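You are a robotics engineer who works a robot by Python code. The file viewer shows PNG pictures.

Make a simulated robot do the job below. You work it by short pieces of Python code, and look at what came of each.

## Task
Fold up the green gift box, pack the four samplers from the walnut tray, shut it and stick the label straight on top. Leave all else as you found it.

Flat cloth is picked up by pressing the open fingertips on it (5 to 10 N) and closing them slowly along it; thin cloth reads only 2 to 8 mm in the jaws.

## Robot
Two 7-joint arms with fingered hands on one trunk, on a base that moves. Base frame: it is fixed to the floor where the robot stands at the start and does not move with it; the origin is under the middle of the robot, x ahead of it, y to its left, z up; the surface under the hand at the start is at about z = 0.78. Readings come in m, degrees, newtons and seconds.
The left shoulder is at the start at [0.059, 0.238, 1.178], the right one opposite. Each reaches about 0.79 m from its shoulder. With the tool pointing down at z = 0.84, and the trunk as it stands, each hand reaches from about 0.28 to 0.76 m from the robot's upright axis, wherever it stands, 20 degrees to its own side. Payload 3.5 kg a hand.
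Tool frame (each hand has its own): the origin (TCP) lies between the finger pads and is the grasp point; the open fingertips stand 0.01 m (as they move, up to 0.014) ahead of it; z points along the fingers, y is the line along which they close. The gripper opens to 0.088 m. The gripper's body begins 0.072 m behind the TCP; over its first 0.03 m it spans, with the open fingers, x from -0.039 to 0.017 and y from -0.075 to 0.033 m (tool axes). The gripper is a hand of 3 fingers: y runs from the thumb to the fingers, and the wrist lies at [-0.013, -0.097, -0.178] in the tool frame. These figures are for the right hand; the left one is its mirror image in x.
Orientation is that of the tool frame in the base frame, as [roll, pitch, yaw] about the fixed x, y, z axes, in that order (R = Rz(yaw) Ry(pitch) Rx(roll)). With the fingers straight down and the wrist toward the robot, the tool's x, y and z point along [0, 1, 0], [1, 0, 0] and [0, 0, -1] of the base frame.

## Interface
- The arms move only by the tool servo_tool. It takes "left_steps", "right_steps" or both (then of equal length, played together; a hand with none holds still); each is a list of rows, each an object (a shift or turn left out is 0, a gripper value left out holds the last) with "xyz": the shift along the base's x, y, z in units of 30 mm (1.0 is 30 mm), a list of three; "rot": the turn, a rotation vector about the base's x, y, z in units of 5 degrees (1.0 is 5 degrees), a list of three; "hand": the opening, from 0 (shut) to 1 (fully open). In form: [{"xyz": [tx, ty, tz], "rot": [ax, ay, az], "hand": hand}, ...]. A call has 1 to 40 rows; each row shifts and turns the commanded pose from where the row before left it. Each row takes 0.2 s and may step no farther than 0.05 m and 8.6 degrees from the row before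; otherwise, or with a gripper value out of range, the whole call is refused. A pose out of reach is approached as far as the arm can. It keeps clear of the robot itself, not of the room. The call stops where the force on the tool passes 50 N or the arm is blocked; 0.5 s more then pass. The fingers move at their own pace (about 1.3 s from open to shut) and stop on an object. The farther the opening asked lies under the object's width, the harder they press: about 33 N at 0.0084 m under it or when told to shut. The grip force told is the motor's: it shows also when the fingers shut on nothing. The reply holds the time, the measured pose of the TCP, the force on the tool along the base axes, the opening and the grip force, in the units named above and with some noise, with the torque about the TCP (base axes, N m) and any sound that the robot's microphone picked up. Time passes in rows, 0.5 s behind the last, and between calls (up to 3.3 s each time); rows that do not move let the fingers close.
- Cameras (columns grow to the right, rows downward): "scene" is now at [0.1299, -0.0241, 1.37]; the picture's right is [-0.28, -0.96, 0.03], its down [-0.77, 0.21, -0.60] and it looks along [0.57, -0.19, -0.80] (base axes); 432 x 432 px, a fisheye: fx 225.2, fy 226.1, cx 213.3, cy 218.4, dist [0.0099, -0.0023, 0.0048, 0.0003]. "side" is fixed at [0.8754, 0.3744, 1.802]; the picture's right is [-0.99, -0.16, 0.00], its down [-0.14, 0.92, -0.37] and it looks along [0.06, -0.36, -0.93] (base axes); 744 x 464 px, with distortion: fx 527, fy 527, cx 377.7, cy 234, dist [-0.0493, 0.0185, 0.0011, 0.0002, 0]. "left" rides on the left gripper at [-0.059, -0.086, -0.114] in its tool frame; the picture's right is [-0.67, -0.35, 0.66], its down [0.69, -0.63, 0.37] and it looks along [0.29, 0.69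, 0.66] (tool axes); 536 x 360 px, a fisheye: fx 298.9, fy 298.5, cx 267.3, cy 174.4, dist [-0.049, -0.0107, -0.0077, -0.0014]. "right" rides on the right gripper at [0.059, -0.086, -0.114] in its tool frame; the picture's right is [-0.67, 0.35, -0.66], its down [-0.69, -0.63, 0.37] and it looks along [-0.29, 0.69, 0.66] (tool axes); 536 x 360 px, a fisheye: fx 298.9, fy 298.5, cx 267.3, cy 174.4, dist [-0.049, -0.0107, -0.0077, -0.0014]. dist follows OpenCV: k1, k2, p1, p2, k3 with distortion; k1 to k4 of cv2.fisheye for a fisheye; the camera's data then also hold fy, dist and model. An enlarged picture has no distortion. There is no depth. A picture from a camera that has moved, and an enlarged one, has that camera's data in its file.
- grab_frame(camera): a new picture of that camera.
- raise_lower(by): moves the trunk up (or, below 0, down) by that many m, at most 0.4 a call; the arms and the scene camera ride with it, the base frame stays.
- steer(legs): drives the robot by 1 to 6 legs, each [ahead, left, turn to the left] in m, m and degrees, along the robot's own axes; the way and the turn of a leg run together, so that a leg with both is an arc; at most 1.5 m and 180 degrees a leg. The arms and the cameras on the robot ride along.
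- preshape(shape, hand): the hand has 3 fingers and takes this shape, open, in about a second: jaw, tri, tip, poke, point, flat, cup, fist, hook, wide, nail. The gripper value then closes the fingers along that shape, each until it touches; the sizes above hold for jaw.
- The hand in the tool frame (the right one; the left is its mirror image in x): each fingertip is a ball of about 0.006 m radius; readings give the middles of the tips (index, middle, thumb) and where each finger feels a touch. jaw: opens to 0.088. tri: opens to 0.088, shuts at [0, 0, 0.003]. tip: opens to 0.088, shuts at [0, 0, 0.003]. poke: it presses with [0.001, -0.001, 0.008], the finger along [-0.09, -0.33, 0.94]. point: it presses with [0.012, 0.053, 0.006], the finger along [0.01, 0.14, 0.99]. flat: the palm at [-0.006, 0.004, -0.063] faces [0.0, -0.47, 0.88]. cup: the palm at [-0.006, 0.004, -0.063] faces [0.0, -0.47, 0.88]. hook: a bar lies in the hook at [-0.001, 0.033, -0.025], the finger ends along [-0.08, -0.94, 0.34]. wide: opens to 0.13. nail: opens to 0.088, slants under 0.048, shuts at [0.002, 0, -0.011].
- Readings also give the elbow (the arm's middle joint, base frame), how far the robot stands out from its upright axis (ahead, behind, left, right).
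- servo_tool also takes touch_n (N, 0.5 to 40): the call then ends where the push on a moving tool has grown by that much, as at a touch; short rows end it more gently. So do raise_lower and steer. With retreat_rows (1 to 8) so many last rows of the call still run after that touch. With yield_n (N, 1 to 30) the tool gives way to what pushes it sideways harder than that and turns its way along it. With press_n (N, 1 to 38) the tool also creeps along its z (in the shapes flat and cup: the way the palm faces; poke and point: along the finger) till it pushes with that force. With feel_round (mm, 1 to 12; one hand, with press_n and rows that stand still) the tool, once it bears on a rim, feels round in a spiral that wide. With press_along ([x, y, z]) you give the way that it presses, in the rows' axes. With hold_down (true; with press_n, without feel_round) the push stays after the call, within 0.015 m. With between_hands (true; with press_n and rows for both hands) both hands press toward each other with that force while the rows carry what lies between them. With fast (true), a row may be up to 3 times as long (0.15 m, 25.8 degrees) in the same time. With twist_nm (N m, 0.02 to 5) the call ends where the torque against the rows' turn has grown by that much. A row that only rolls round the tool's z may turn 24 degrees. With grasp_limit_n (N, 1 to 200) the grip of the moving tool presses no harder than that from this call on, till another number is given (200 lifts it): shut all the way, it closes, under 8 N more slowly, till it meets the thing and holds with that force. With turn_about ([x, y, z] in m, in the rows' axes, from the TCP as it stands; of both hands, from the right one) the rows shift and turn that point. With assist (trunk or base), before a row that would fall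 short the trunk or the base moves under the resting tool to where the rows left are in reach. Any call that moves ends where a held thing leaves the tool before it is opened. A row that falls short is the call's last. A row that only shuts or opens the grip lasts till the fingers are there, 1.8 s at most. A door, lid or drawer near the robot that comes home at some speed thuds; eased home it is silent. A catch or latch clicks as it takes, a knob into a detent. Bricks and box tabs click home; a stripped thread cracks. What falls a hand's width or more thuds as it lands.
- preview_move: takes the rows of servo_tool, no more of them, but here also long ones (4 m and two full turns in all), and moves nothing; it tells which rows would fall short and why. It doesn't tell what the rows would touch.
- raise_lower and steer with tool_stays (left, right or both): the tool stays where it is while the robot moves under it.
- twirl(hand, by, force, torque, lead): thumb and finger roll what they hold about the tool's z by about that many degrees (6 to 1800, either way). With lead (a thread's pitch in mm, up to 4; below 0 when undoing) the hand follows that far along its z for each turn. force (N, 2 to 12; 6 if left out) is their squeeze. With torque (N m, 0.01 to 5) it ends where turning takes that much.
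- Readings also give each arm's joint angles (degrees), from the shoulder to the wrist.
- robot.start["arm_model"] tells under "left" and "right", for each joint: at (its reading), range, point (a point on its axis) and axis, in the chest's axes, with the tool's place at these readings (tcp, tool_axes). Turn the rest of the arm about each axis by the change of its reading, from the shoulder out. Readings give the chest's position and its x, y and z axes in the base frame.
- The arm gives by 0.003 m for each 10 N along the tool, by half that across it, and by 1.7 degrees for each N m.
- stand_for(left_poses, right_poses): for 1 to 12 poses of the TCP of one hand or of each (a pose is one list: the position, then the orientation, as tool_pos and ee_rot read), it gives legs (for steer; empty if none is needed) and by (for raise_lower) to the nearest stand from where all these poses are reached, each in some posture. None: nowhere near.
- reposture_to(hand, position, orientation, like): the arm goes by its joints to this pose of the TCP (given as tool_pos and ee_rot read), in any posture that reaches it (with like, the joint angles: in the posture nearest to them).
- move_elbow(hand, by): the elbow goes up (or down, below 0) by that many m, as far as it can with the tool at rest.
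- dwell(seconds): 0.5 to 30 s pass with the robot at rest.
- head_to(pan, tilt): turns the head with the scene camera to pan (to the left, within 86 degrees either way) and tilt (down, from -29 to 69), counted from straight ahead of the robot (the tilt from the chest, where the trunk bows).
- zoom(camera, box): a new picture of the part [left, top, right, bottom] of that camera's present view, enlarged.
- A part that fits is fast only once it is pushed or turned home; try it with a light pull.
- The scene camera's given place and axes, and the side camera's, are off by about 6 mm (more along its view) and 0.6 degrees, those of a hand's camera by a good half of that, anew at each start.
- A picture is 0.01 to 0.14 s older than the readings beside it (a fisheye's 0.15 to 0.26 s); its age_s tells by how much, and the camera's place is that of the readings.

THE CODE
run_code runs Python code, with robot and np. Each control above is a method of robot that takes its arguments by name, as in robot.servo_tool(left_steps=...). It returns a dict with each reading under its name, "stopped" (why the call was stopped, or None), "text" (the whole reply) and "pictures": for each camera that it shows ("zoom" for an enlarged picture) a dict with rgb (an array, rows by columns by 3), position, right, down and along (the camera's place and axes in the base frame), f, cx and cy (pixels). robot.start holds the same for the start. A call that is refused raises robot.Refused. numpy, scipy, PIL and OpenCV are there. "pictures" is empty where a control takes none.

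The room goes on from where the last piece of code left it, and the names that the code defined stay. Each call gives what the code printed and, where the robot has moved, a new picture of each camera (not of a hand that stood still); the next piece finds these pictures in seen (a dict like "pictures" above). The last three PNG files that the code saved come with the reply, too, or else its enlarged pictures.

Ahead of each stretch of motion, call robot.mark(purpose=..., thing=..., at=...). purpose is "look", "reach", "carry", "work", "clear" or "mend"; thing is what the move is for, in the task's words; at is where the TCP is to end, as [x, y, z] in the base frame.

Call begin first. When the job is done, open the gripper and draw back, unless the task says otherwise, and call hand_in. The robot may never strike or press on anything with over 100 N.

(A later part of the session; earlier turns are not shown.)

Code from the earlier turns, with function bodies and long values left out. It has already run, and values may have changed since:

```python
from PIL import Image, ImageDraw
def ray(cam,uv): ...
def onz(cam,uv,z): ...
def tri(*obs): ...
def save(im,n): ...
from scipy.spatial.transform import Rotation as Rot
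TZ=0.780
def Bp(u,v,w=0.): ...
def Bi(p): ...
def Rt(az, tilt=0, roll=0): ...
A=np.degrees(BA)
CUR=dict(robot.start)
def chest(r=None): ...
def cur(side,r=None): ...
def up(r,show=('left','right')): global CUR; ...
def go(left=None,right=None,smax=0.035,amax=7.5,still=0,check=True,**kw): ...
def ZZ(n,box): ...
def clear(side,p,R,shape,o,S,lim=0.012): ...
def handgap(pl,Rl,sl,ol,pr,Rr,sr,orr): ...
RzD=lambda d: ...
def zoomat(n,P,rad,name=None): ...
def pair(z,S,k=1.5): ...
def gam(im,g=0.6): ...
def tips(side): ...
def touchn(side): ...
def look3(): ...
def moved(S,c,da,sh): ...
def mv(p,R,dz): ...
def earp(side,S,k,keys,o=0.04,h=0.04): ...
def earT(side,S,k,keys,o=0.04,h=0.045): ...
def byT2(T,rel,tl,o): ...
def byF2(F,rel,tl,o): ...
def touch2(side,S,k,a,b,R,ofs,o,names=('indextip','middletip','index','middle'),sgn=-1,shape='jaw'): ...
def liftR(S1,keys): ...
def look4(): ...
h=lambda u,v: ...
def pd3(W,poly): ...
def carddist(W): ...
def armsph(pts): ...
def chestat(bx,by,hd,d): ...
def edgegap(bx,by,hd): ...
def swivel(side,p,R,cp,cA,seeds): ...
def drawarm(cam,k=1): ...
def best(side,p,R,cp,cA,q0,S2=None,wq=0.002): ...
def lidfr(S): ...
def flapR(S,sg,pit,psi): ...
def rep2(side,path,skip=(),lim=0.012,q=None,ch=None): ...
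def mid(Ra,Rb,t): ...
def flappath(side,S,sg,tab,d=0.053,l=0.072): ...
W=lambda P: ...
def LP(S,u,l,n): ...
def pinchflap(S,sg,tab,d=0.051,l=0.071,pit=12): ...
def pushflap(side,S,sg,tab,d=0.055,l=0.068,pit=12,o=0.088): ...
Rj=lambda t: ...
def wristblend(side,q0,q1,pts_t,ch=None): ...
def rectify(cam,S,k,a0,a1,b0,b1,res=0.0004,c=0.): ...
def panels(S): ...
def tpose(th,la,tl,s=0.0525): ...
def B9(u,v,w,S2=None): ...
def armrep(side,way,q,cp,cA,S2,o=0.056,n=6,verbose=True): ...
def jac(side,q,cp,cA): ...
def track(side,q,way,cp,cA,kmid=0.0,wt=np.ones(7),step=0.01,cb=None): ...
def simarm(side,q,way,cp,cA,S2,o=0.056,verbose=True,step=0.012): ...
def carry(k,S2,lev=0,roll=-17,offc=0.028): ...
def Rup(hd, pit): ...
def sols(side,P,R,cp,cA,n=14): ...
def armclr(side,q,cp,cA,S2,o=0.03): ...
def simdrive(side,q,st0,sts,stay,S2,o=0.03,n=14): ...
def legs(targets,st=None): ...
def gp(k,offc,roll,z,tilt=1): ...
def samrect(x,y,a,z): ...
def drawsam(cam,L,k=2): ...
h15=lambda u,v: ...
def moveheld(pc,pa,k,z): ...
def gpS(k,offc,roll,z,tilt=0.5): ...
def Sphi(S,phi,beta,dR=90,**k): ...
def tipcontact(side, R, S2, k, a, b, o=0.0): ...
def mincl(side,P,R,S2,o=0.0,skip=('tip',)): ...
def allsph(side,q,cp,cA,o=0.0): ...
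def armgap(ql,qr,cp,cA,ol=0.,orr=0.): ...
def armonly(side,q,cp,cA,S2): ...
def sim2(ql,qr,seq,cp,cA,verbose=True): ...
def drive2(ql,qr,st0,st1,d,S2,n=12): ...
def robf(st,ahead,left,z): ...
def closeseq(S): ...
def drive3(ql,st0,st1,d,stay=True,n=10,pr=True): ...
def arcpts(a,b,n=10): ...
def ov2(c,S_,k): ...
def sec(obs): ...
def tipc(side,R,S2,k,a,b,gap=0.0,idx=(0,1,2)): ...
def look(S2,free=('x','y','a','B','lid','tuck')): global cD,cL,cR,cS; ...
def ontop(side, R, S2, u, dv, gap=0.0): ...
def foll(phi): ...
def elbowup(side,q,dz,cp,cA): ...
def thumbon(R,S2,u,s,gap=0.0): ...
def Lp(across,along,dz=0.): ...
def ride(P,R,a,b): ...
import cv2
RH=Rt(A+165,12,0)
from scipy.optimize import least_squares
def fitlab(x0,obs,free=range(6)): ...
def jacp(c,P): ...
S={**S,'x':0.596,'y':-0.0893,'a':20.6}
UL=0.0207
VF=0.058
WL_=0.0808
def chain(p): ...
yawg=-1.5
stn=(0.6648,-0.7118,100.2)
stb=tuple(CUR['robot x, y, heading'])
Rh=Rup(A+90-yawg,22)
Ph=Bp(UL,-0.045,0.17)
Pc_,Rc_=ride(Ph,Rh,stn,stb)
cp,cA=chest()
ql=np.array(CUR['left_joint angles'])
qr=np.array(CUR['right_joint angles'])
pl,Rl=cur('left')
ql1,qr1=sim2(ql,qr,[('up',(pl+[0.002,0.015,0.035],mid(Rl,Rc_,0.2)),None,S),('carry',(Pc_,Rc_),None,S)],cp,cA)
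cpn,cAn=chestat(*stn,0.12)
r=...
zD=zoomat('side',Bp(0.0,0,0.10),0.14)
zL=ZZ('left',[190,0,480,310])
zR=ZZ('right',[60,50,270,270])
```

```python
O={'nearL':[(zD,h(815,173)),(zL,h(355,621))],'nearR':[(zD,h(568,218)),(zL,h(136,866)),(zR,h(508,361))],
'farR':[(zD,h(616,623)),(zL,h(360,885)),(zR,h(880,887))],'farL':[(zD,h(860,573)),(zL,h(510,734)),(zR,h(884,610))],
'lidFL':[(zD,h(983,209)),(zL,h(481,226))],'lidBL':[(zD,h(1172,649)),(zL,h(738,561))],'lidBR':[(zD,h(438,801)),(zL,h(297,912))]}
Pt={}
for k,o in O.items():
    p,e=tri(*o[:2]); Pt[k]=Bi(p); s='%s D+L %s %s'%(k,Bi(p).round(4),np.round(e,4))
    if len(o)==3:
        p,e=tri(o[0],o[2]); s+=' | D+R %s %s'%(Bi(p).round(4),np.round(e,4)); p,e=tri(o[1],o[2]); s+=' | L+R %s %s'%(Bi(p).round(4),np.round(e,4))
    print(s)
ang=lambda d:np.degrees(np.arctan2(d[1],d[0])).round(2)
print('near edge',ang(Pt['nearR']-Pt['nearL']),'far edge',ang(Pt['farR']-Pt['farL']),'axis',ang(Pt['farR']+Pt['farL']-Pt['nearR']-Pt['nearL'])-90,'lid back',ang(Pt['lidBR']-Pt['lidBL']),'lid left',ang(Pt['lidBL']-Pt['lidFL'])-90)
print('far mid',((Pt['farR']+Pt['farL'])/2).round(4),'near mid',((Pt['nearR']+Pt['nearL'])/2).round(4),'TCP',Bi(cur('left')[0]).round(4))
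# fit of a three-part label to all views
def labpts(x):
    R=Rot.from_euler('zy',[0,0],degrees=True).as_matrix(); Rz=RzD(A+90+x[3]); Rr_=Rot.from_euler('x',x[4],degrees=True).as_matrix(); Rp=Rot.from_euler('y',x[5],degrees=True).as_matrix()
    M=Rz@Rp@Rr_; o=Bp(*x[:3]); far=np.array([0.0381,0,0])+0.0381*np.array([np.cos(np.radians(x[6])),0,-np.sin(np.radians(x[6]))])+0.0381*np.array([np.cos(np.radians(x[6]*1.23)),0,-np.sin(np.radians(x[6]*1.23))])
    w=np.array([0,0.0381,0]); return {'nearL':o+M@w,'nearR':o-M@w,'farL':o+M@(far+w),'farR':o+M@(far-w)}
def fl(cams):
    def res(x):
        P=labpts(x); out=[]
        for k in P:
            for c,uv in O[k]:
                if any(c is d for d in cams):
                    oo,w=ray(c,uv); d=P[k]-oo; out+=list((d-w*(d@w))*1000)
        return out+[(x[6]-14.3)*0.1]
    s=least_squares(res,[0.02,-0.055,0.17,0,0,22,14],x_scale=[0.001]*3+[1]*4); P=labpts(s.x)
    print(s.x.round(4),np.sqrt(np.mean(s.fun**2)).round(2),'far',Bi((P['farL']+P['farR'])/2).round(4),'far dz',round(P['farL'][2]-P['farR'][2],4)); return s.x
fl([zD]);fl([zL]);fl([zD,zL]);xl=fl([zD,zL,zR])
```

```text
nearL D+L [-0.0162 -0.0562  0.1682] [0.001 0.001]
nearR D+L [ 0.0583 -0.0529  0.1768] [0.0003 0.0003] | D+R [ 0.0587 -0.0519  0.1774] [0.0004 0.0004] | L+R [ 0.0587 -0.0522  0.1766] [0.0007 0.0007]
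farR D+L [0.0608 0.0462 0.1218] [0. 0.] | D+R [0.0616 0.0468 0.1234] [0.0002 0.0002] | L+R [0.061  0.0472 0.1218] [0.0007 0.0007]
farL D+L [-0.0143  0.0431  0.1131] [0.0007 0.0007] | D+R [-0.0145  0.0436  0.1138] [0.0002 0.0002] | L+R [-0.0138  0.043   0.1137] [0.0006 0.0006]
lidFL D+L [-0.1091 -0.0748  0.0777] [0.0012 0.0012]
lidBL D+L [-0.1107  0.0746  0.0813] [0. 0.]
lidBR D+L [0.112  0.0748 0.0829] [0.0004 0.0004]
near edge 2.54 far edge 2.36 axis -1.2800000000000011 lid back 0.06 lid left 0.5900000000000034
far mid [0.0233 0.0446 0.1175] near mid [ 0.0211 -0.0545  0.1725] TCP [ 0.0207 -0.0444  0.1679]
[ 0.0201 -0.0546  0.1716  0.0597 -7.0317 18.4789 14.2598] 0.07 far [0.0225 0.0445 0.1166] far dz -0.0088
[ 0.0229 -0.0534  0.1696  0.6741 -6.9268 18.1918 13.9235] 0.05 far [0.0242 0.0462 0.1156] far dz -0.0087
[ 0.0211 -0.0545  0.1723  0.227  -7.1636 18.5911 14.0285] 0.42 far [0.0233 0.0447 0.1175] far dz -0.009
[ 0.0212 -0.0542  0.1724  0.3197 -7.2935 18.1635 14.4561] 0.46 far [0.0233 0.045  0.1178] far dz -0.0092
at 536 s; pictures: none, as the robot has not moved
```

```python
zLb=ZZ('left',[190,0,480,310]); d=np.abs(zLb['rgb'].astype(float)-zL['rgb']).mean(2)
def corners(z,guess,win=4):
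    g_=cv2.cvtColor(z['rgb'],cv2.COLOR_RGB2GRAY); c=np.array(guess,np.float32).reshape(-1,1,2)
    return cv2.cornerSubPix(g_,c.copy(),(win,win),(-1,-1),(3,40,0.01)).reshape(-1,2)
gs=[h(355,621),h(510,734),h(136,866)]
print(corners(zL,gs).round(1),corners(zLb,gs).round(1),CUR['left_fingertips'])
pl,Rl=cur('left'); xl=fl([zD,zL])
def labfr(u,v,w,yaw,roll,pit): return Bp(u,v,w),RzD(A+90+yaw)@Rot.from_euler('y',pit,degrees=True).as_matrix()@Rot.from_euler('x',roll,degrees=True).as_matrix()
o_,M_=labfr(*xl[:6]); Rtl=M_.T@Rl; ptl=M_.T@(pl-o_); print(ptl.round(4))
def toolfor(u,v,w,pit,yaw=0,roll=0):
    o,M=labfr(u,v,w,yaw,roll,pit); return o+M@ptl,M@Rtl
kk=np.radians(14.2)/(0.019*(3*np.cos(np.radians(32.7))+np.cos(np.radians(36))))
def shape(p,Rf):   # Rf: far edge's reaction in segment weights
    th=np.radians([p,p,p]).astype(float)
    for i in range(60):
        c=np.cos(th); th[1]=th[0]+kk*(0.057*c[1]+0.019*c[2]-Rf*0.0381*(c[1]+c[2])); th[2]=th[1]+kk*(0.019-Rf*0.0381)*c[2]
    return np.degrees(th),0.0381*np.cos(th).sum(),0.0381*np.sin(th).sum()
from scipy.optimize import brentq
VF=0.0575; WL_=0.0812; Rf1=brentq(lambda R_:shape(35,R_)[0][2],0,5)
LAY=[]
for t in np.linspace(0,1,5):
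    p=20+15*t; th,sp,hh=shape(p,Rf1*t); P,R=toolfor(UL,VF-sp,WL_+hh,p); LAY.append((P,R)); print(th.round(1),round(sp,4),round(hh,4),Bi(P).round(4),Rot.from_matrix(R).as_euler('xyz',degrees=True).round(1))
print(clear('left',*LAY[-1],'jaw',0.0,S,0.02)); print(clear('left',*LAY[-1],'jaw',0.014,S,0.02))
cp,cA=chest(); ql=np.array(CUR['left_joint angles']); qr=np.array(CUR['right_joint angles'])
for tilt,az in((12,165),(15,165),(15,170),(18,165)):
    print(tilt,az); RHx=Rt(A+az,tilt,0)
    sim2(ql,qr,[('touch',LAY[0],(Bp(0.05,0.04,0.145),mid(RH,RHx,0.5)),S),('lay',LAY[-1],(Bp(UL,0.042,WL_+0.025),RHx),S),('press',None,(Bp(UL,0.04,WL_+0.009),RHx),S)],cp,cA)
    print(handgap(*LAY[-1],'jaw',0.0,Bp(UL,0.042,WL_+0.025),RHx,'jaw',0.0))
```

```text
[[177.  310.1]
 [254.6 366.6]
 [ 66.9 433.9]] [[177.  310.1]
 [254.6 366.6]
 [ 66.9 433.9]] [[-0.0027, 0.002, 0.0033], [0.0079, 0.0015, 0.0035], [-0.0008, -0.0054, 0.0017]]
[ 0.0211 -0.0545  0.1723  0.227  -7.1636 18.5911 14.0285] 0.42 far [0.0233 0.0447 0.1175] far dz -0.009
[ 0.0109  0.0005 -0.0009]
[20.  34.  37.4] 0.0977 0.0575 [ 0.0202 -0.0302  0.1341] [-113.4    7.    19.6]
[23.8 30.3 29.9] 0.1008 0.0536 [ 0.0202 -0.0336  0.1296] [-117.2    6.9   19.2]
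[27.5 25.7 20.9] 0.1037 0.0477 [ 0.0202 -0.0369  0.1231] [-120.9    6.8   18.7]
[31.3 20.3 10.6] 0.1058 0.04 [ 0.0202 -0.0394  0.1147] [-124.7    6.6   18.3]
[35.  14.6 -0. ] 0.1062 0.0314 [ 0.0202 -0.0402  0.1056] [-128.5    6.5   17.8]
{('index', 'F'): np.float64(0.010388467971907437), ('middle', 'F'): np.float64(0.008710322253754814), ('index', 'lid'): np.float64(0.00869818293809548), ('indextip', 'lid'): np.float64(0.012752218182919599), ('middle', 'lid'): np.float64(0.007346674878820044), ('middletip', 'lid'): np.float64(0.011173607104559273), ('index', 'tuck'): np.float64(0.008698182938095505), ('middle', 'tuck'): np.float64(0.007346674878820075), ('middletip', 'tuck'): np.float64(0.019581825989243084)}
{('index', 'F'): np.float64(0.00813112966009052), ('middle', 'F'): np.float64(0.006532489728922562), ('middletip', 'F'): np.float64(0.01900365204083021), ('index', 'lid'): np.float64(0.008004633456485643), ('indextip', 'lid'): np.float64(0.007307102321045249), ('middle', 'lid'): np.float64(0.006899233428114255), ('middletip', 'lid'): np.float64(0.005728491242684922), ('index', 'tuck'): np.float64(0.008004633456485668), ('indextip', 'tuck'): np.float64(0.014449528568520019), ('middle', 'tuck'): np.float64(0.00689923342811429), ('middletip', 'tuck'): np.float64(0.012738273101293138)}
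12 165
touch   | l [108, 14, -71, 73, 102, -123, -51] e[0.44, -0.34, 1.06] [292, 125, 156, 196] | r [86, 25, -8, 48, 113, -114, -22] e[0.86, -0.26, 0.98] [128, 126, 189, 150] gap 0.053
lay     | l [106, 12, -67, 65, 112, -123, -58] e[0.44, -0.34, 1.05] [293, 115, 152, 190] | r [82, 21, -9, 49, 108, -108, -25] e[0.84, -0.27, 0.96] [148, 94, 165, 127] gap 0.04
press   | r [81, 20, -9, 50, 107, -107, -27] e[0.84, -0.27, 0.95] [157, 83, 161, 117] gap 0.043
('wrist', 'cam', np.float64(0.042))
15 165
touch   | l [108, 14, -71, 73, 102, -123, -51] e[0.44, -0.34, 1.06] [292, 125, 156, 196] | r [85, 25, -8, 48, 114, -113, -22] e[0.86, -0.26, 0.98] [127, 124, 189, 147] gap 0.053
lay     | l [106, 12, -67, 65, 112, -123, -58] e[0.44, -0.34, 1.05] [293, 115, 152, 190] | r [81, 21, -8, 49, 109, -107, -27] e[0.85, -0.27, 0.95] [146, 90, 164, 121] gap 0.046
press   | r [79, 20, -8, 50, 108, -106, -28] e[0.85, -0.27, 0.94] [153, 79, 161, 111] gap 0.049
('wrist', 'cam', np.float64(0.046))
15 170
touch   | l [108, 14, -71, 73, 102, -123, -51] e[0.44, -0.34, 1.06] [292, 125, 156, 196] | r [87, 24, -8, 45, 115, -115, -25] e[0.85, -0.26, 0.99] [128, 126, 189, 153] gap 0.053
lay     | l [106, 12, -67, 65, 112, -123, -58] e[0.44, -0.34, 1.05] [293, 115, 152, 190] | r [85, 20, -7, 42, 112, -111, -32] e[0.84, -0.27, 0.97] [151, 94, 165, 139] gap 0.043
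press   | r [83, 20, -7, 42, 111, -110, -33] e[0.84, -0.27, 0.96] [161, 82, 161, 128] gap 0.046
('wrist', 'cam', np.float64(0.057))
18 165
touch   | l [108, 14, -71, 73, 102, -123, -51] e[0.44, -0.34, 1.06] [292, 125, 156, 196] | r [84, 25, -7, 49, 114, -113, -23] e[0.86, -0.26, 0.98] [127, 123, 188, 144] gap 0.053
lay     | l [106, 12, -67, 65, 112, -123, -58] e[0.44, -0.34, 1.05] [293, 115, 152, 190] | r [80, 21, -6, 50, 110, -106, -28] e[0.85, -0.27, 0.95] [143, 87, 164, 115] gap 0.05
press   | r [78, 20, -6, 50, 109, -105, -30] e[0.85, -0.28, 0.94] [150, 75, 160, 105] gap 0.055
('wrist', 'cam', np.float64(0.05))
at 536 s; pictures: 1466_zoom.png
```

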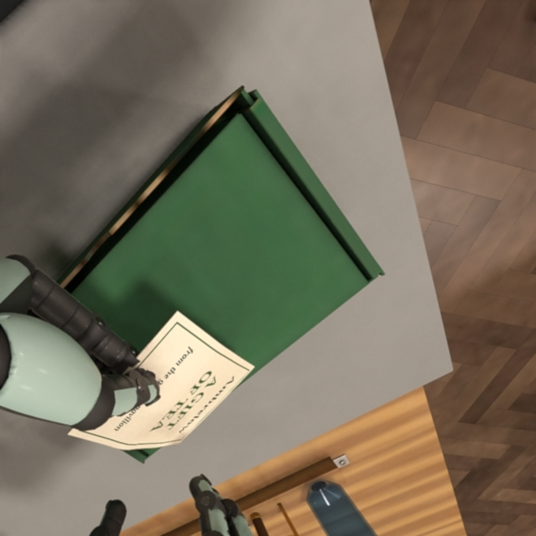

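```python
RHx=Rt(A+166,13,0)
robot.mark(purpose='carry',thing='label',at=LAY[-1][0].round(4).tolist())
r=go(left=[(LAY[0][0]+[0,0,0.007],LAY[0][1],None,4)],right=[(Bp(0.042,0.04,0.143),RHx,0.0,4)],smax=0.015,amax=3)
print(CUR['left_fingertips'],CUR['right_fingertips'])
zD=zoomat('side',Bp(0.0,0,0.10),0.14); save(np.array(Image.fromarray(gam(zD['rgb'],0.8)).resize((1488,924),Image.LANCZOS)),'a.png')
zL=ZZ('left',[190,0,480,310]); save(np.array(Image.fromarray(gam(zL['rgb'],0.8)).resize((1072,1072),Image.LANCZOS)),'b.png')
zR=zoomat('right',Bp(0.02,0.01,0.10),0.075); save(np.array(Image.fromarray(gam(zR['rgb'],0.8)).resize((1072,1072),Image.LANCZOS)),'c.png')
```

```text
t 536.8 stopped: None
   left_touch : [[-0.0028, -0.0005, 0.0033], [0.0088, -0.0017, 0.0029], [-0.0001, -0.002, 0.0016]]
   left joints allow a turn about the tool's z of : [40.0, -200.0]
   right joints allow a turn about the tool's z of : [80.0, -10.0]
   left [0.6248, -0.1098, 0.9211] box [ 0.0197 -0.0293  0.1411] rot [-113.3, 6.9, 19.6] F [0.6, -0.7, 0.4] open 0.0 grip 14.4 q [108.9, 14.2, -70.8, 74.2, 103.5, -123.4, -50.3]
   right [0.6214, -0.0363, 0.9223] box [0.0424 0.0407 0.1423] rot [167.5, -0.2, -83.5] F [0.1, -0.9, 0.1] open 0.0111 grip 0.1 q [85.0, 24.2, -8.6, 49.3, 114.1, -114.0, -21.5]
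[[-0.0027, 0.002, 0.0033], [0.0079, 0.0015, 0.0035], [0.0006, -0.0058, 0.0019]] [[0.006, 0.011, 0.0041], [-0.0096, 0.0135, 0.0033], [0.0002, -0.0152, 0.0033]]
at 537 s; pictures: scene, right, left, side, a.png, b.png, c.png
```

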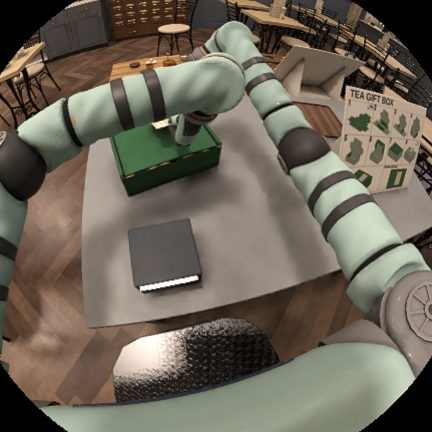

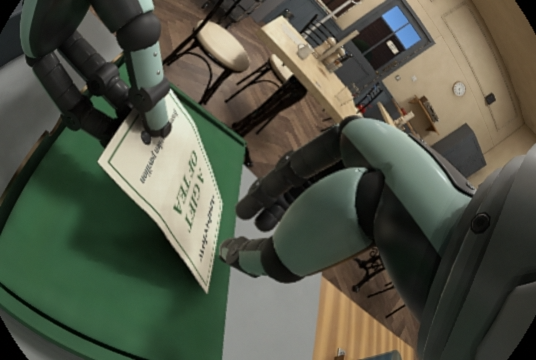

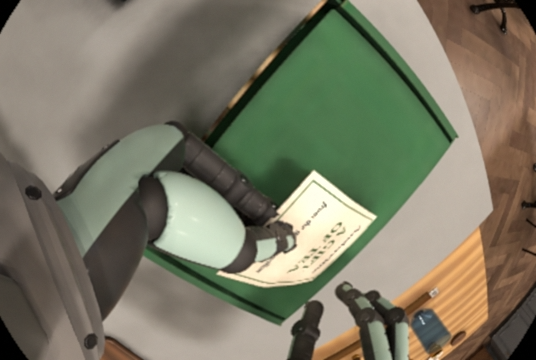

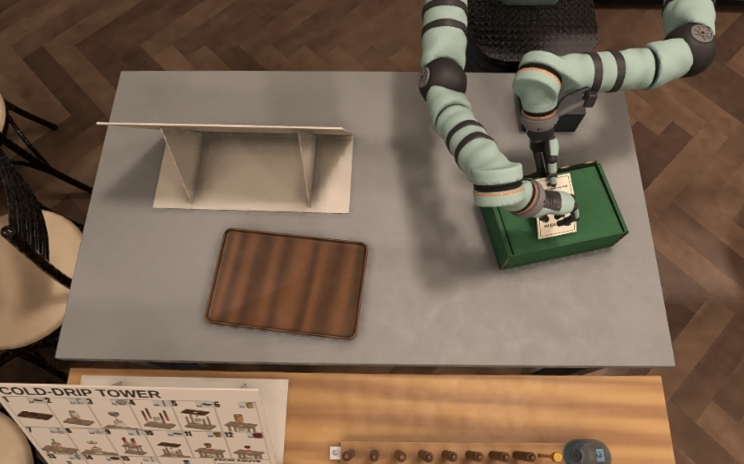

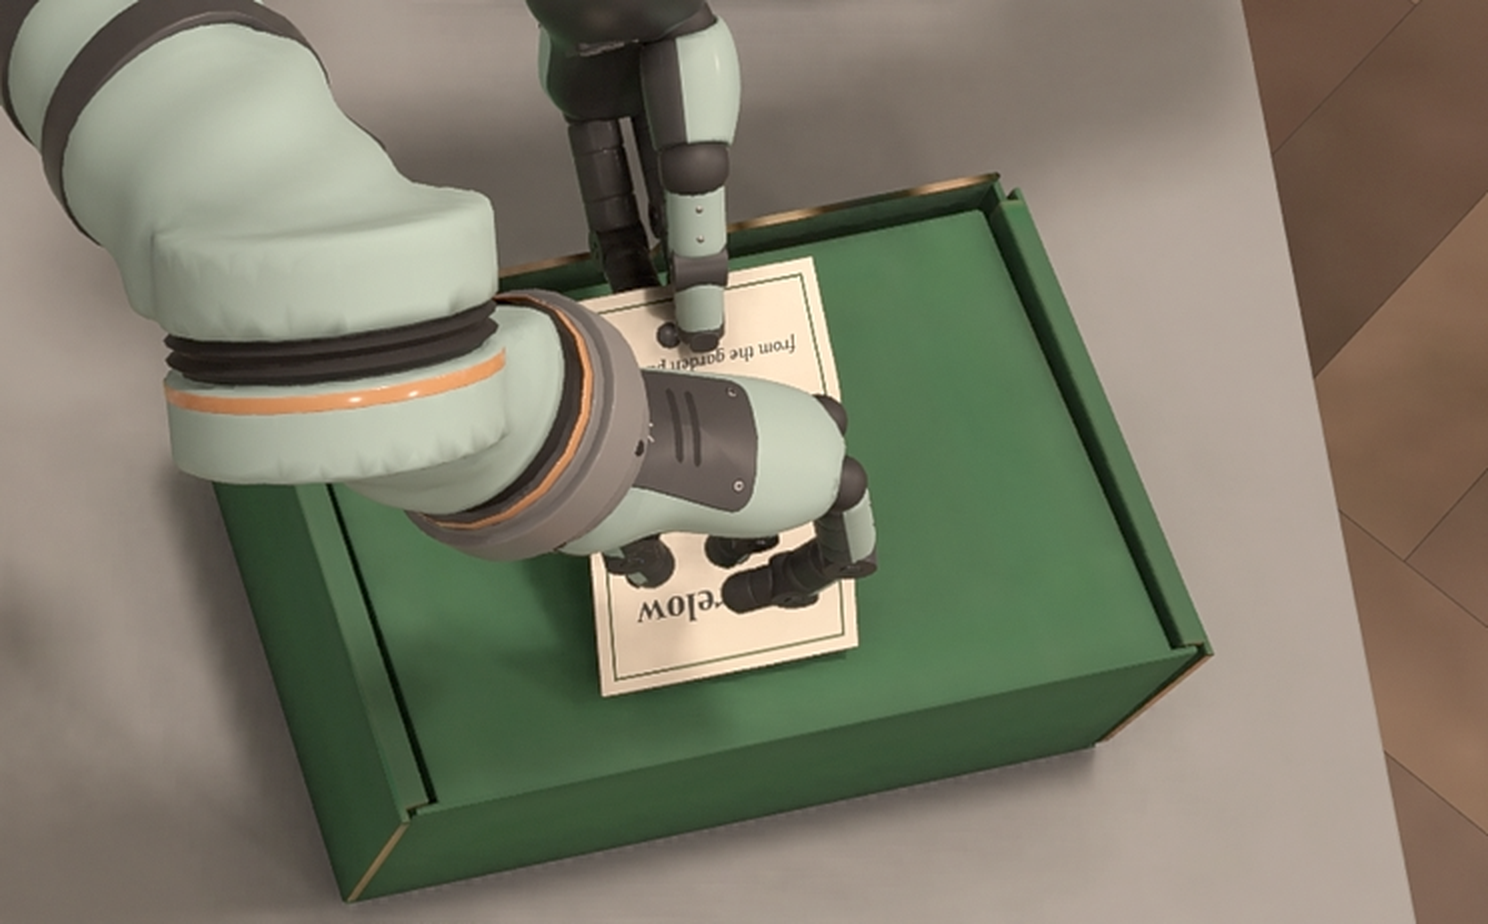

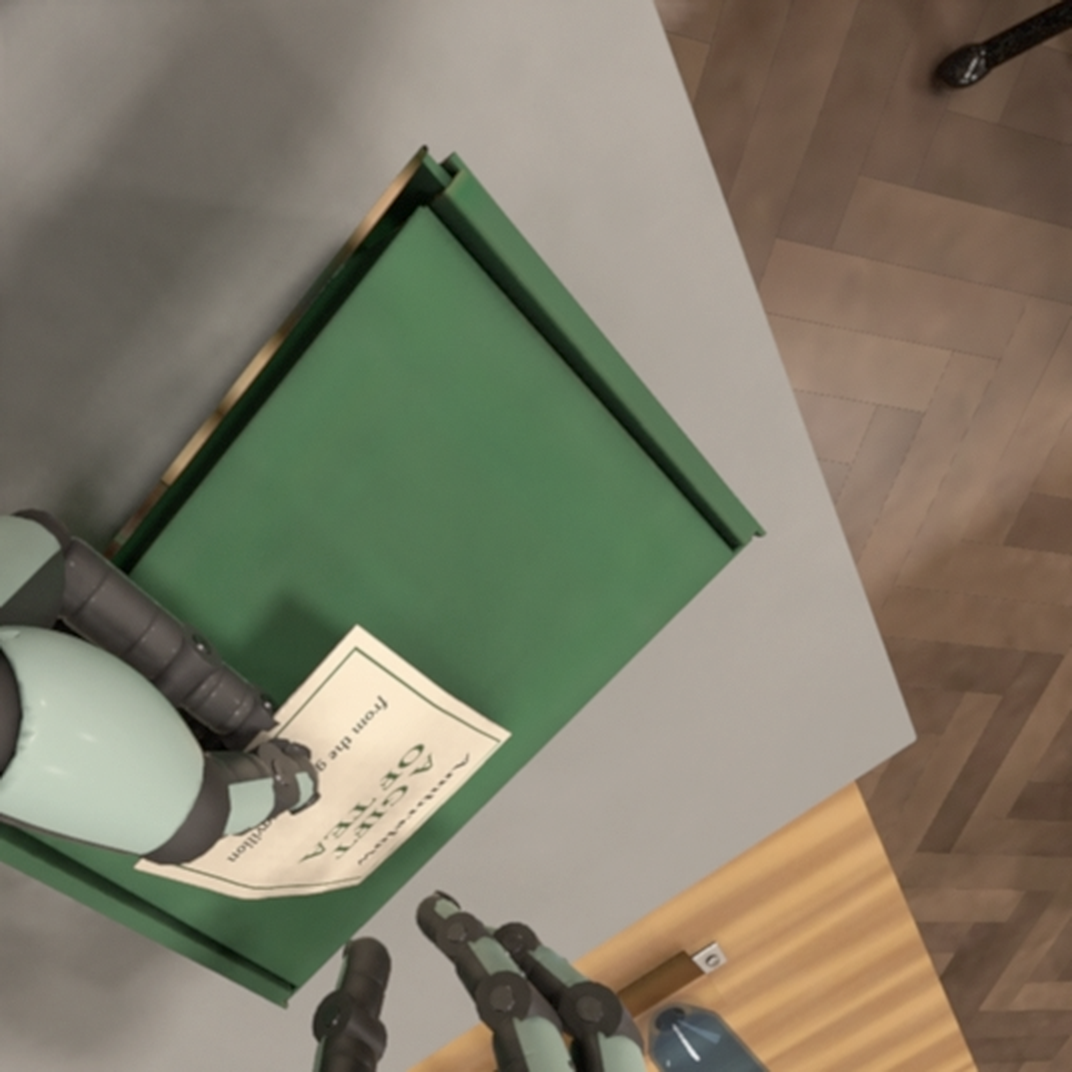

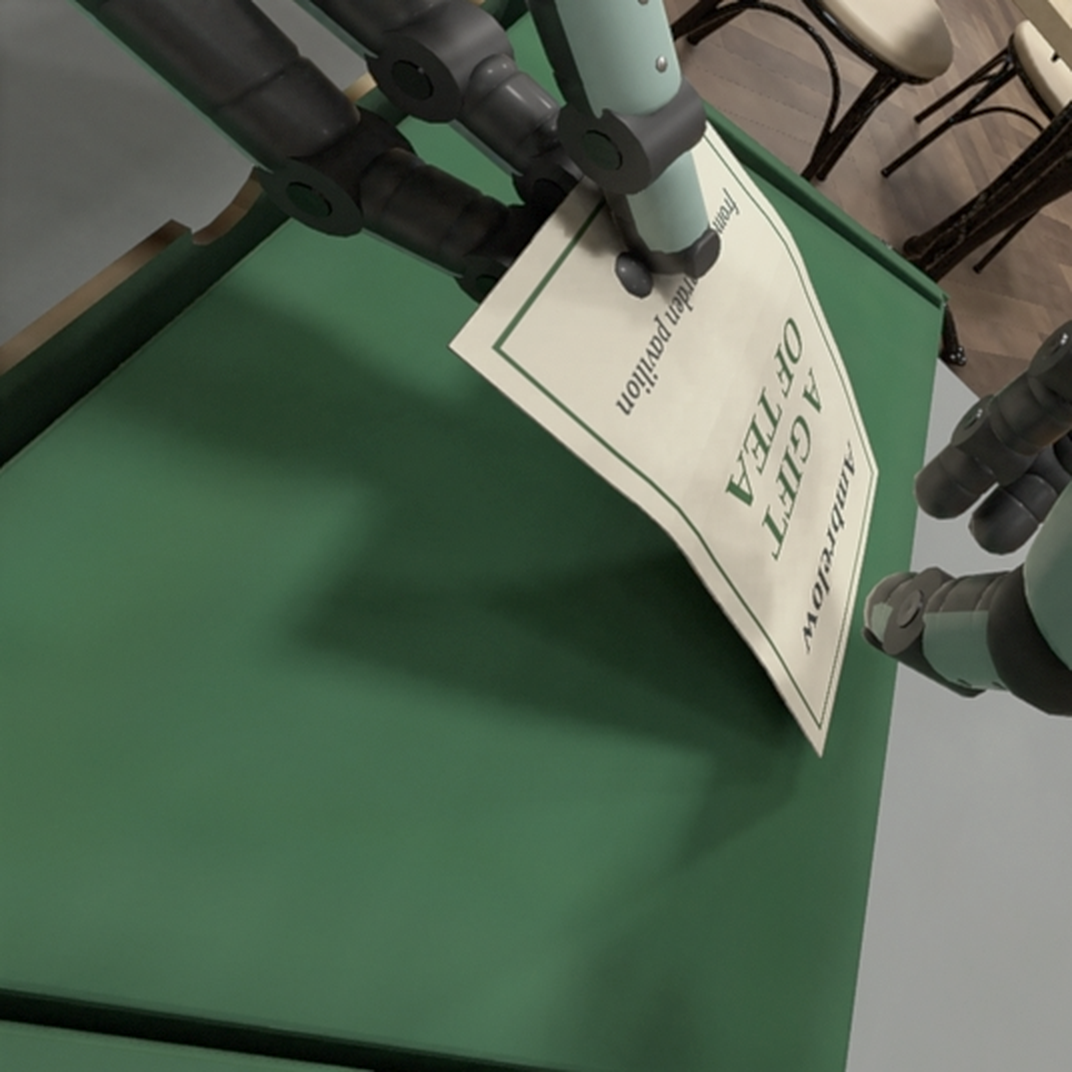

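```python
O={'nearL':[(zD,h(811,257)),(zL,h(357,625))],'nearR':[(zL,h(135,864)),(zR,h(448,346))],
'farR':[(zD,h(603,696)),(zL,h(359,884)),(zR,h(821,757))],'farL':[(zD,h(858,646)),(zL,h(511,734)),(zR,h(878,470))],
'lidFL':[(zD,h(983,209)),(zL,h(425,205))],'lidBL':[(zD,h(1172,649)),(zL,h(736,550))],'lidBR':[(zD,h(438,801)),(zL,h(297,988))]}
for k,o in O.items():
    p,e=tri(*o); Pt[k]=Bi(p); print(k,Bi(p).round(4),np.round(e,4))
print('near edge',ang(Pt['nearR']-Pt['nearL']),'far edge',ang(Pt['farR']-Pt['farL']),'axis',ang(Pt['farR']+Pt['farL']-Pt['nearR']-Pt['nearL'])-90,'lid back',ang(Pt['lidBR']-Pt['lidBL']),'lid left',ang(Pt['lidBL']-Pt['lidFL'])-90)
fl([zL]); xl=fl([zD,zL]); fl([zD,zL,zR])
print(tips('right'),tips('left'))
```

```text
nearL [-0.0167 -0.0408  0.1469] [0.0014 0.0014]
nearR [ 0.0588 -0.0409  0.1443] [0.0011 0.0011]
farR [0.0589 0.0562 0.0884] [0.001  0.0011 0.0011]
farL [-0.017   0.0571  0.0893] [0.0012 0.0015 0.0009]
lidFL [-0.1086 -0.0745  0.0781] [0.0014 0.0014]
lidBL [-0.1099  0.0748  0.0818] [0.0004 0.0004]
lidBR [0.1117 0.0745 0.082 ] [0.0005 0.0005]
near edge -0.05 far edge -0.63 axis 0.01999999999999602 lid back -0.07 lid left 0.5
[ 2.26000e-02 -4.04000e-02  1.42500e-01  1.59000e-02  1.18020e+00
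  1.91251e+01  1.46404e+01] 0.11 far [0.0222 0.0577 0.0859] far dz 0.0015
[ 0.021  -0.0414  0.1455 -0.1555  1.3817 18.364  16.0809] 0.65 far [0.0207 0.0561 0.0884] far dz 0.0017
[ 0.0211 -0.0409  0.1455 -0.1622  0.9606 17.8769 16.5612] 0.71 far [0.0209 0.0567 0.0887] far dz 0.0012
[[0.0297 0.0377 0.1407]
 [0.0313 0.0534 0.142 ]
 [0.0561 0.037  0.1358]] [[ 0.0167 -0.027   0.1383]
 [ 0.0273 -0.0268  0.1374]
 [ 0.021  -0.0253  0.1456]]
at 537 s; pictures: none, as the robot has not moved
```

```python
pl,Rl=cur('left'); xl=np.array([0.0212,-0.0410,0.1452,-0.1,1.1,18.4]); o_,M_=labfr(*xl); Rtl=M_.T@Rl; ptl=M_.T@(pl-o_); print(ptl.round(4))
LAY=[]
for t in np.linspace(0,1,5):
    p=19.5+15.5*t; th,sp,hh=shape(p,Rf1*t); P,R=toolfor(UL,VF-sp,WL_+hh+0.001,p); LAY.append((P,R)); print(th.round(1),Bi(P).round(4))
robot.mark(purpose='carry',thing='label',at=LAY[-1][0].round(4).tolist())
r=go(left=[(P,R,None,1.4) for P,R in LAY],right=[(Bp(UL-0.005,0.04,0.101),RHx,0.0,7)],smax=0.015,amax=4)
print(CUR['left_fingertips'],CUR['right_fingertips'],tips('right'))
zD=zoomat('side',Bp(0.0,0,0.10),0.14); save(np.array(Image.fromarray(gam(zD['rgb'],0.8)).resize((1488,924),Image.LANCZOS)),'a.png')
zL=ZZ('left',[190,0,480,310]); save(np.array(Image.fromarray(gam(zL['rgb'],0.8)).resize((1072,1072),Image.LANCZOS)),'b.png')
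zR=zoomat('right',Bp(0.02,0.0,0.09),0.075); save(np.array(Image.fromarray(gam(zR['rgb'],0.8)).resize((1072,1072),Image.LANCZOS)),'c.png')
```

```text
[ 0.0124  0.0015 -0.0002]
[19.5 33.6 37. ] [ 0.0192 -0.029   0.1345]
[23.4 30.  29.6] [ 0.0192 -0.0323  0.13  ]
[27.2 25.5 20.6] [ 0.0192 -0.0355  0.1236]
[31.1 20.2 10.5] [ 0.0192 -0.0379  0.1154]
[35.  14.6 -0. ] [ 0.0192 -0.0387  0.1064]
t 539.0 stopped: None
   left_touch : [[-0.0028, -0.0008, 0.003], [0.0076, -0.002, 0.0032], [0.0003, -0.0022, 0.0024]]
   left joints allow a turn about the tool's z of : [40.0, -200.0]
   right joints allow a turn about the tool's z of : [50.0, -20.0]
   left [0.6288, -0.1186, 0.8857] box [ 0.0204 -0.039   0.1057] rot [-130.0, 5.5, 18.4] F [-1.3, -0.7, 0.1] open 0.0 grip 15.0 q [106.1, 12.3, -66.3, 64.6, 113.9, -122.9, -58.0]
   right [0.595, -0.0484, 0.8804] box [0.0135 0.0386 0.1004] rot [166.9, 0.0, -83.5] F [-0.1, -0.2, -0.6] open 0.0 grip 14.4 q [80.7, 20.7, -9.5, 51.8, 109.0, -108.1, -24.9]
[[-0.0027, 0.002, 0.0033], [0.0079, 0.0015, 0.0035], [0.0006, -0.0058, 0.0019]] [[0.0039, 0.0014, 0.003], [-0.0095, 0.0011, 0.0022], [-0.0018, -0.0023, 0.0004]] [[0.0105 0.0354 0.0978]
 [0.0142 0.0482 0.0985]
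 [0.016  0.0399 0.0995]]
at 539 s; pictures: scene, right, left, side, a.png, b.png, c.png
```

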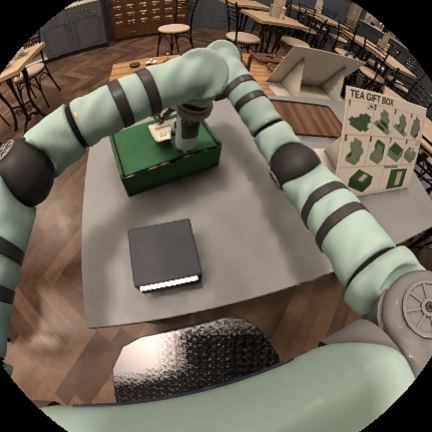

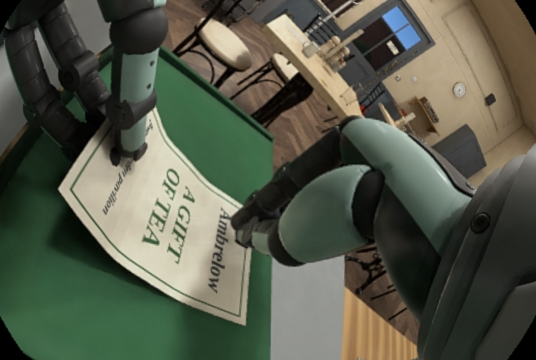

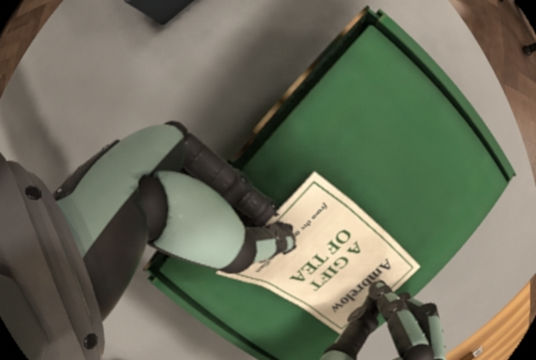

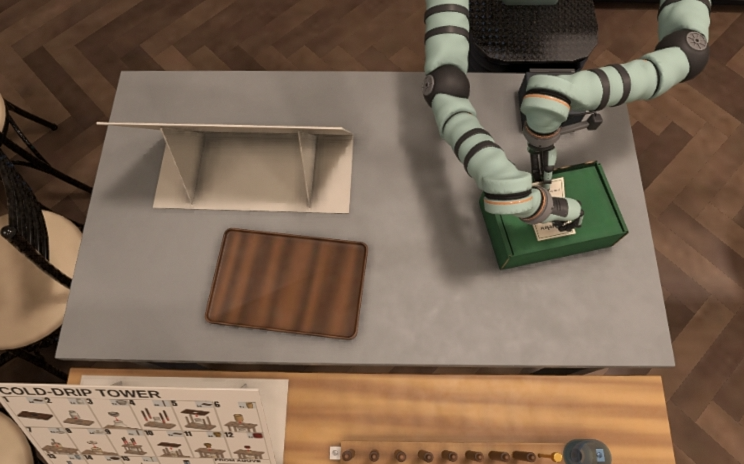

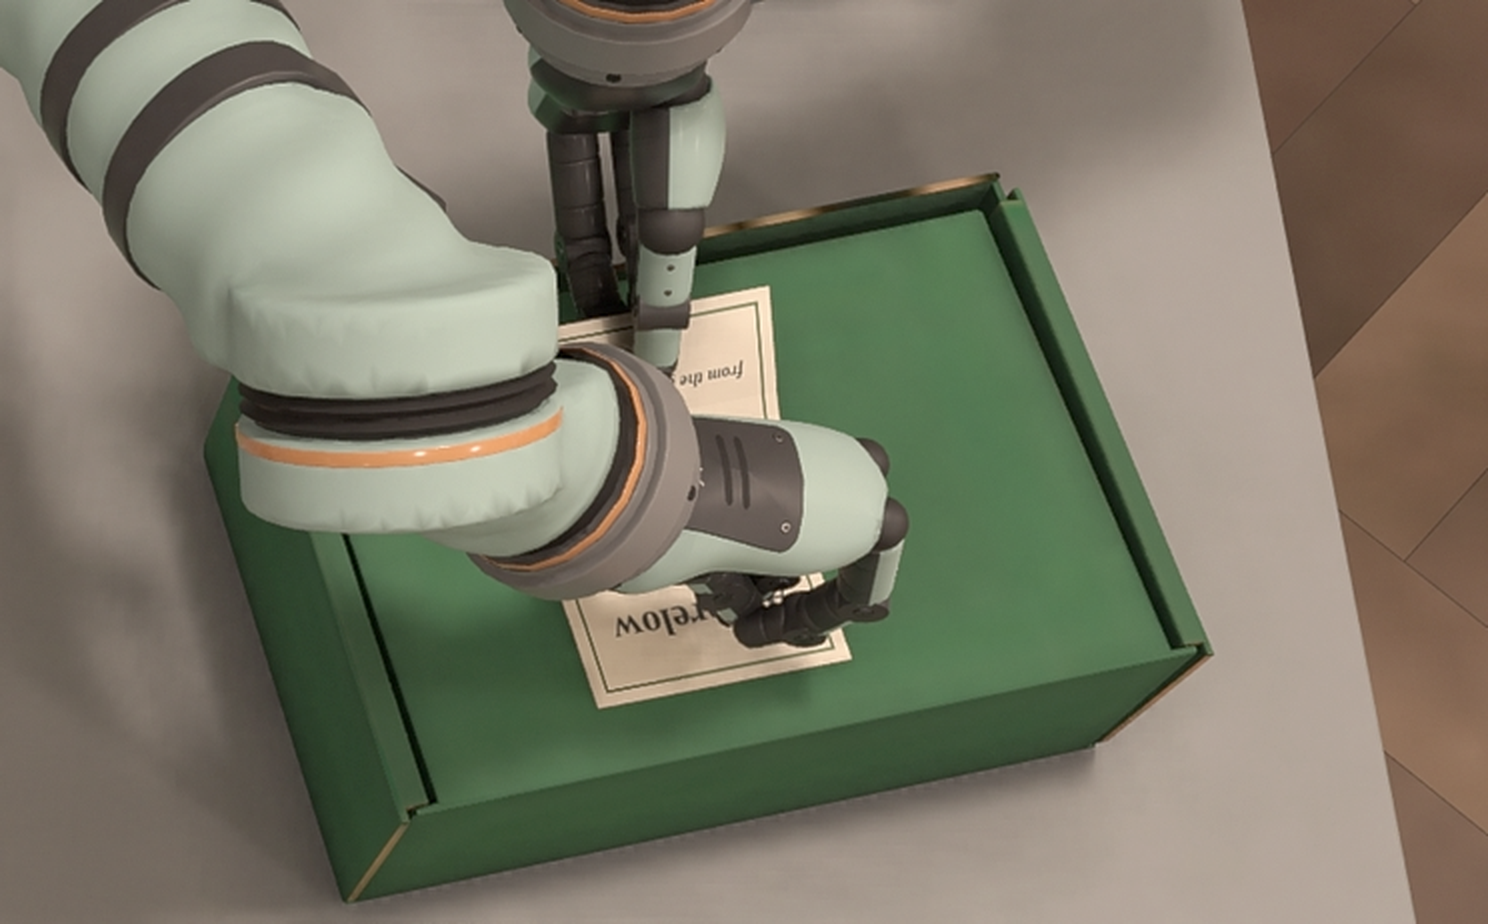

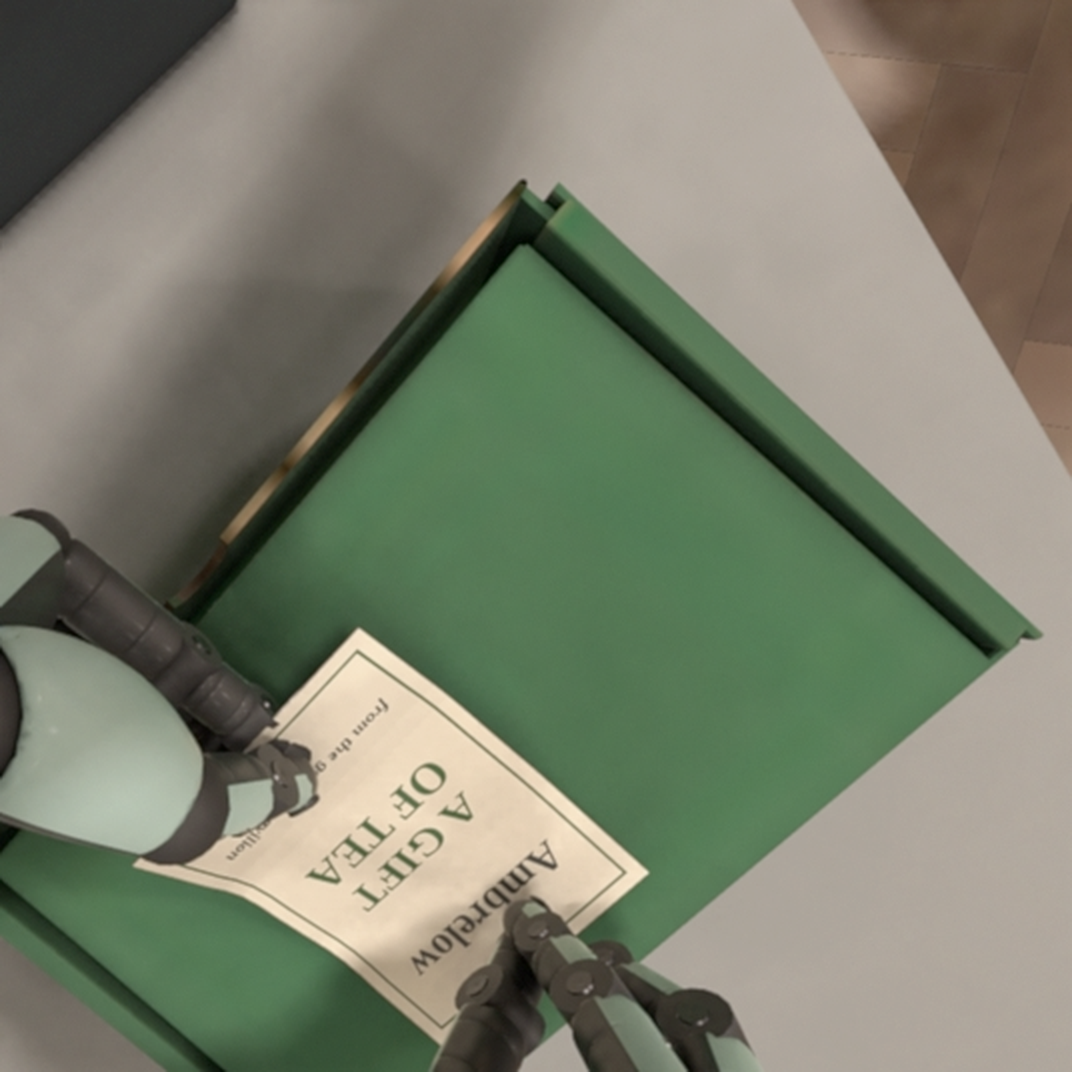

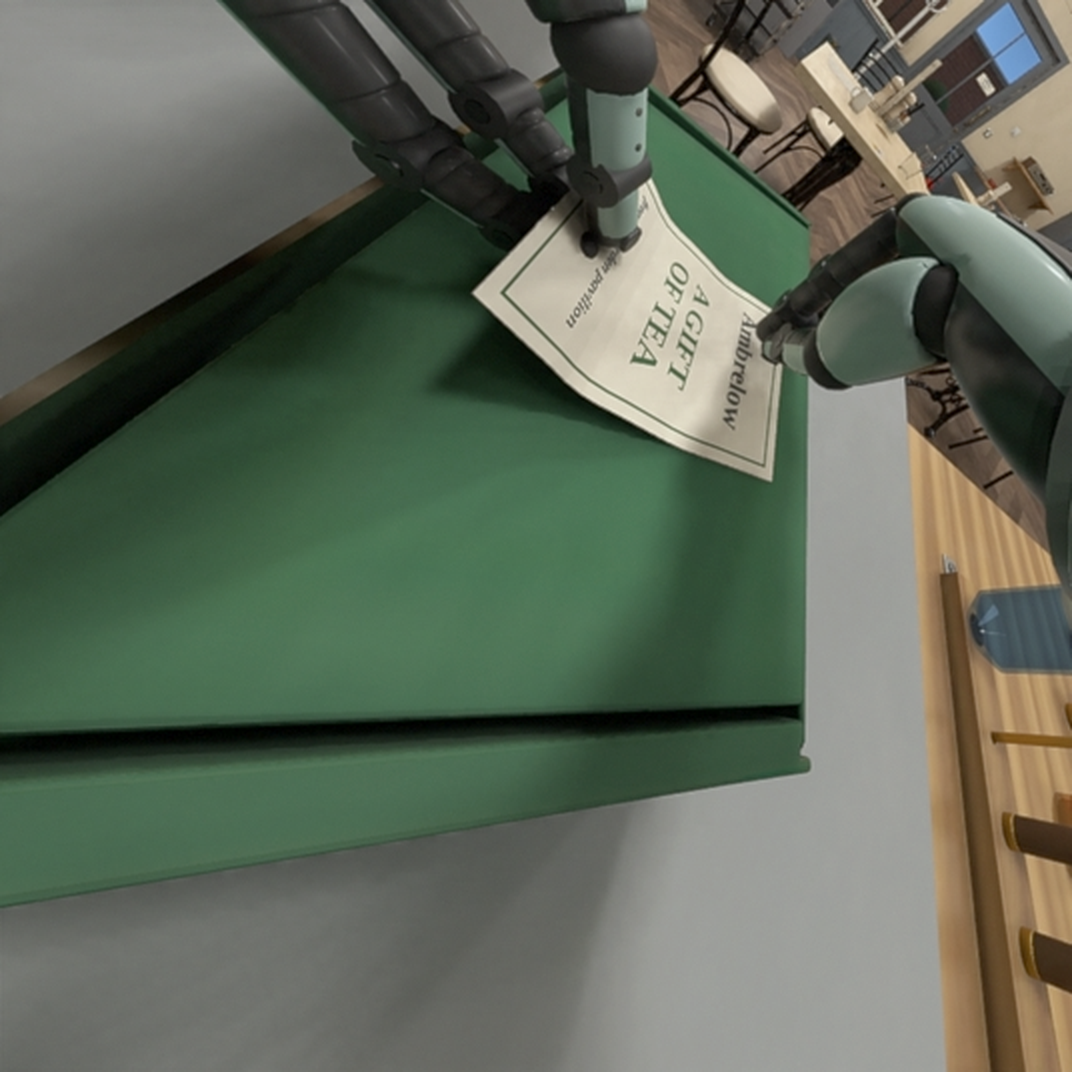

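```python
for k,o in {'farR':[(zD,h(598,708))],'farL':[(zD,h(851,658))]}.items(): Pt[k]=Bi(onz(*o[0],TZ+0.0815)); print(k,Pt[k].round(4))
print('far edge',ang(Pt['farR']-Pt['farL']))
robot.mark(purpose='work',thing='label',at=Bp(UL-0.001,0.037,0.089).round(4).tolist())
d=(Bp(0.005,-0.002,0)-Bp(0,0,0))+[0,0,-0.002]
r=up(robot.servo_tool(right_steps=[{'xyz':(d/0.03).tolist()}]+[{}]*7,press_n=6,press_along=[0,0,-1],hold_down=True))
print(tips('right'),touchn('right'))
zD=zoomat('side',Bp(0.0,0,0.10),0.14); save(np.array(Image.fromarray(gam(zD['rgb'],0.8)).resize((1488,924),Image.LANCZOS)),'a.png')
zR=ZZ('right',[20,20,320,340]); save(np.array(Image.fromarray(gam(zR['rgb'],0.8)).resize((1072,1072),Image.LANCZOS)),'c.png')
```

```text
farR [0.0577 0.0573 0.0815]
farL [-0.0187  0.0579  0.0815]
far edge -0.44
t 540.8 stopped: None
   left_mean force : [-0.24, 0.04, -0.06]
   left_touch : [[-0.0037, -0.0013, 0.0022], [0.0078, -0.0026, 0.0025], [0.0003, -0.0025, 0.0016]]
   right_mean force : [0.98, -0.15, 3.06]
   right_still pressing with : 6
   right joints allow a turn about the tool's z of : [50.0, -20.0]
   left [0.6289, -0.1195, 0.8858] box [ 0.0202 -0.0398  0.1058] rot [-130.0, 5.5, 18.4] F [-0.9, 0.0, -0.7] open 0.0 grip 14.8 q [105.9, 12.4, -66.3, 64.7, 113.7, -122.8, -58.1]
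   right [0.6007, -0.0487, 0.8705] box [0.0187 0.0364 0.0905] rot [166.9, 0.1, -83.6] F [2.6, -1.0, 6.4] open 0.0 grip 14.6 q [79.5, 20.8, -9.2, 51.6, 108.8, -107.7, -26.4]
[[0.0157 0.0331 0.0879]
 [0.0185 0.0458 0.0894]
 [0.0212 0.0376 0.0896]] [None, (array([-0.0289,  0.0569,  0.0923]), array([-0.0473,  0.0111,  0.0029])), None]
at 541 s; pictures: scene, right, side, a.png, c.png
```

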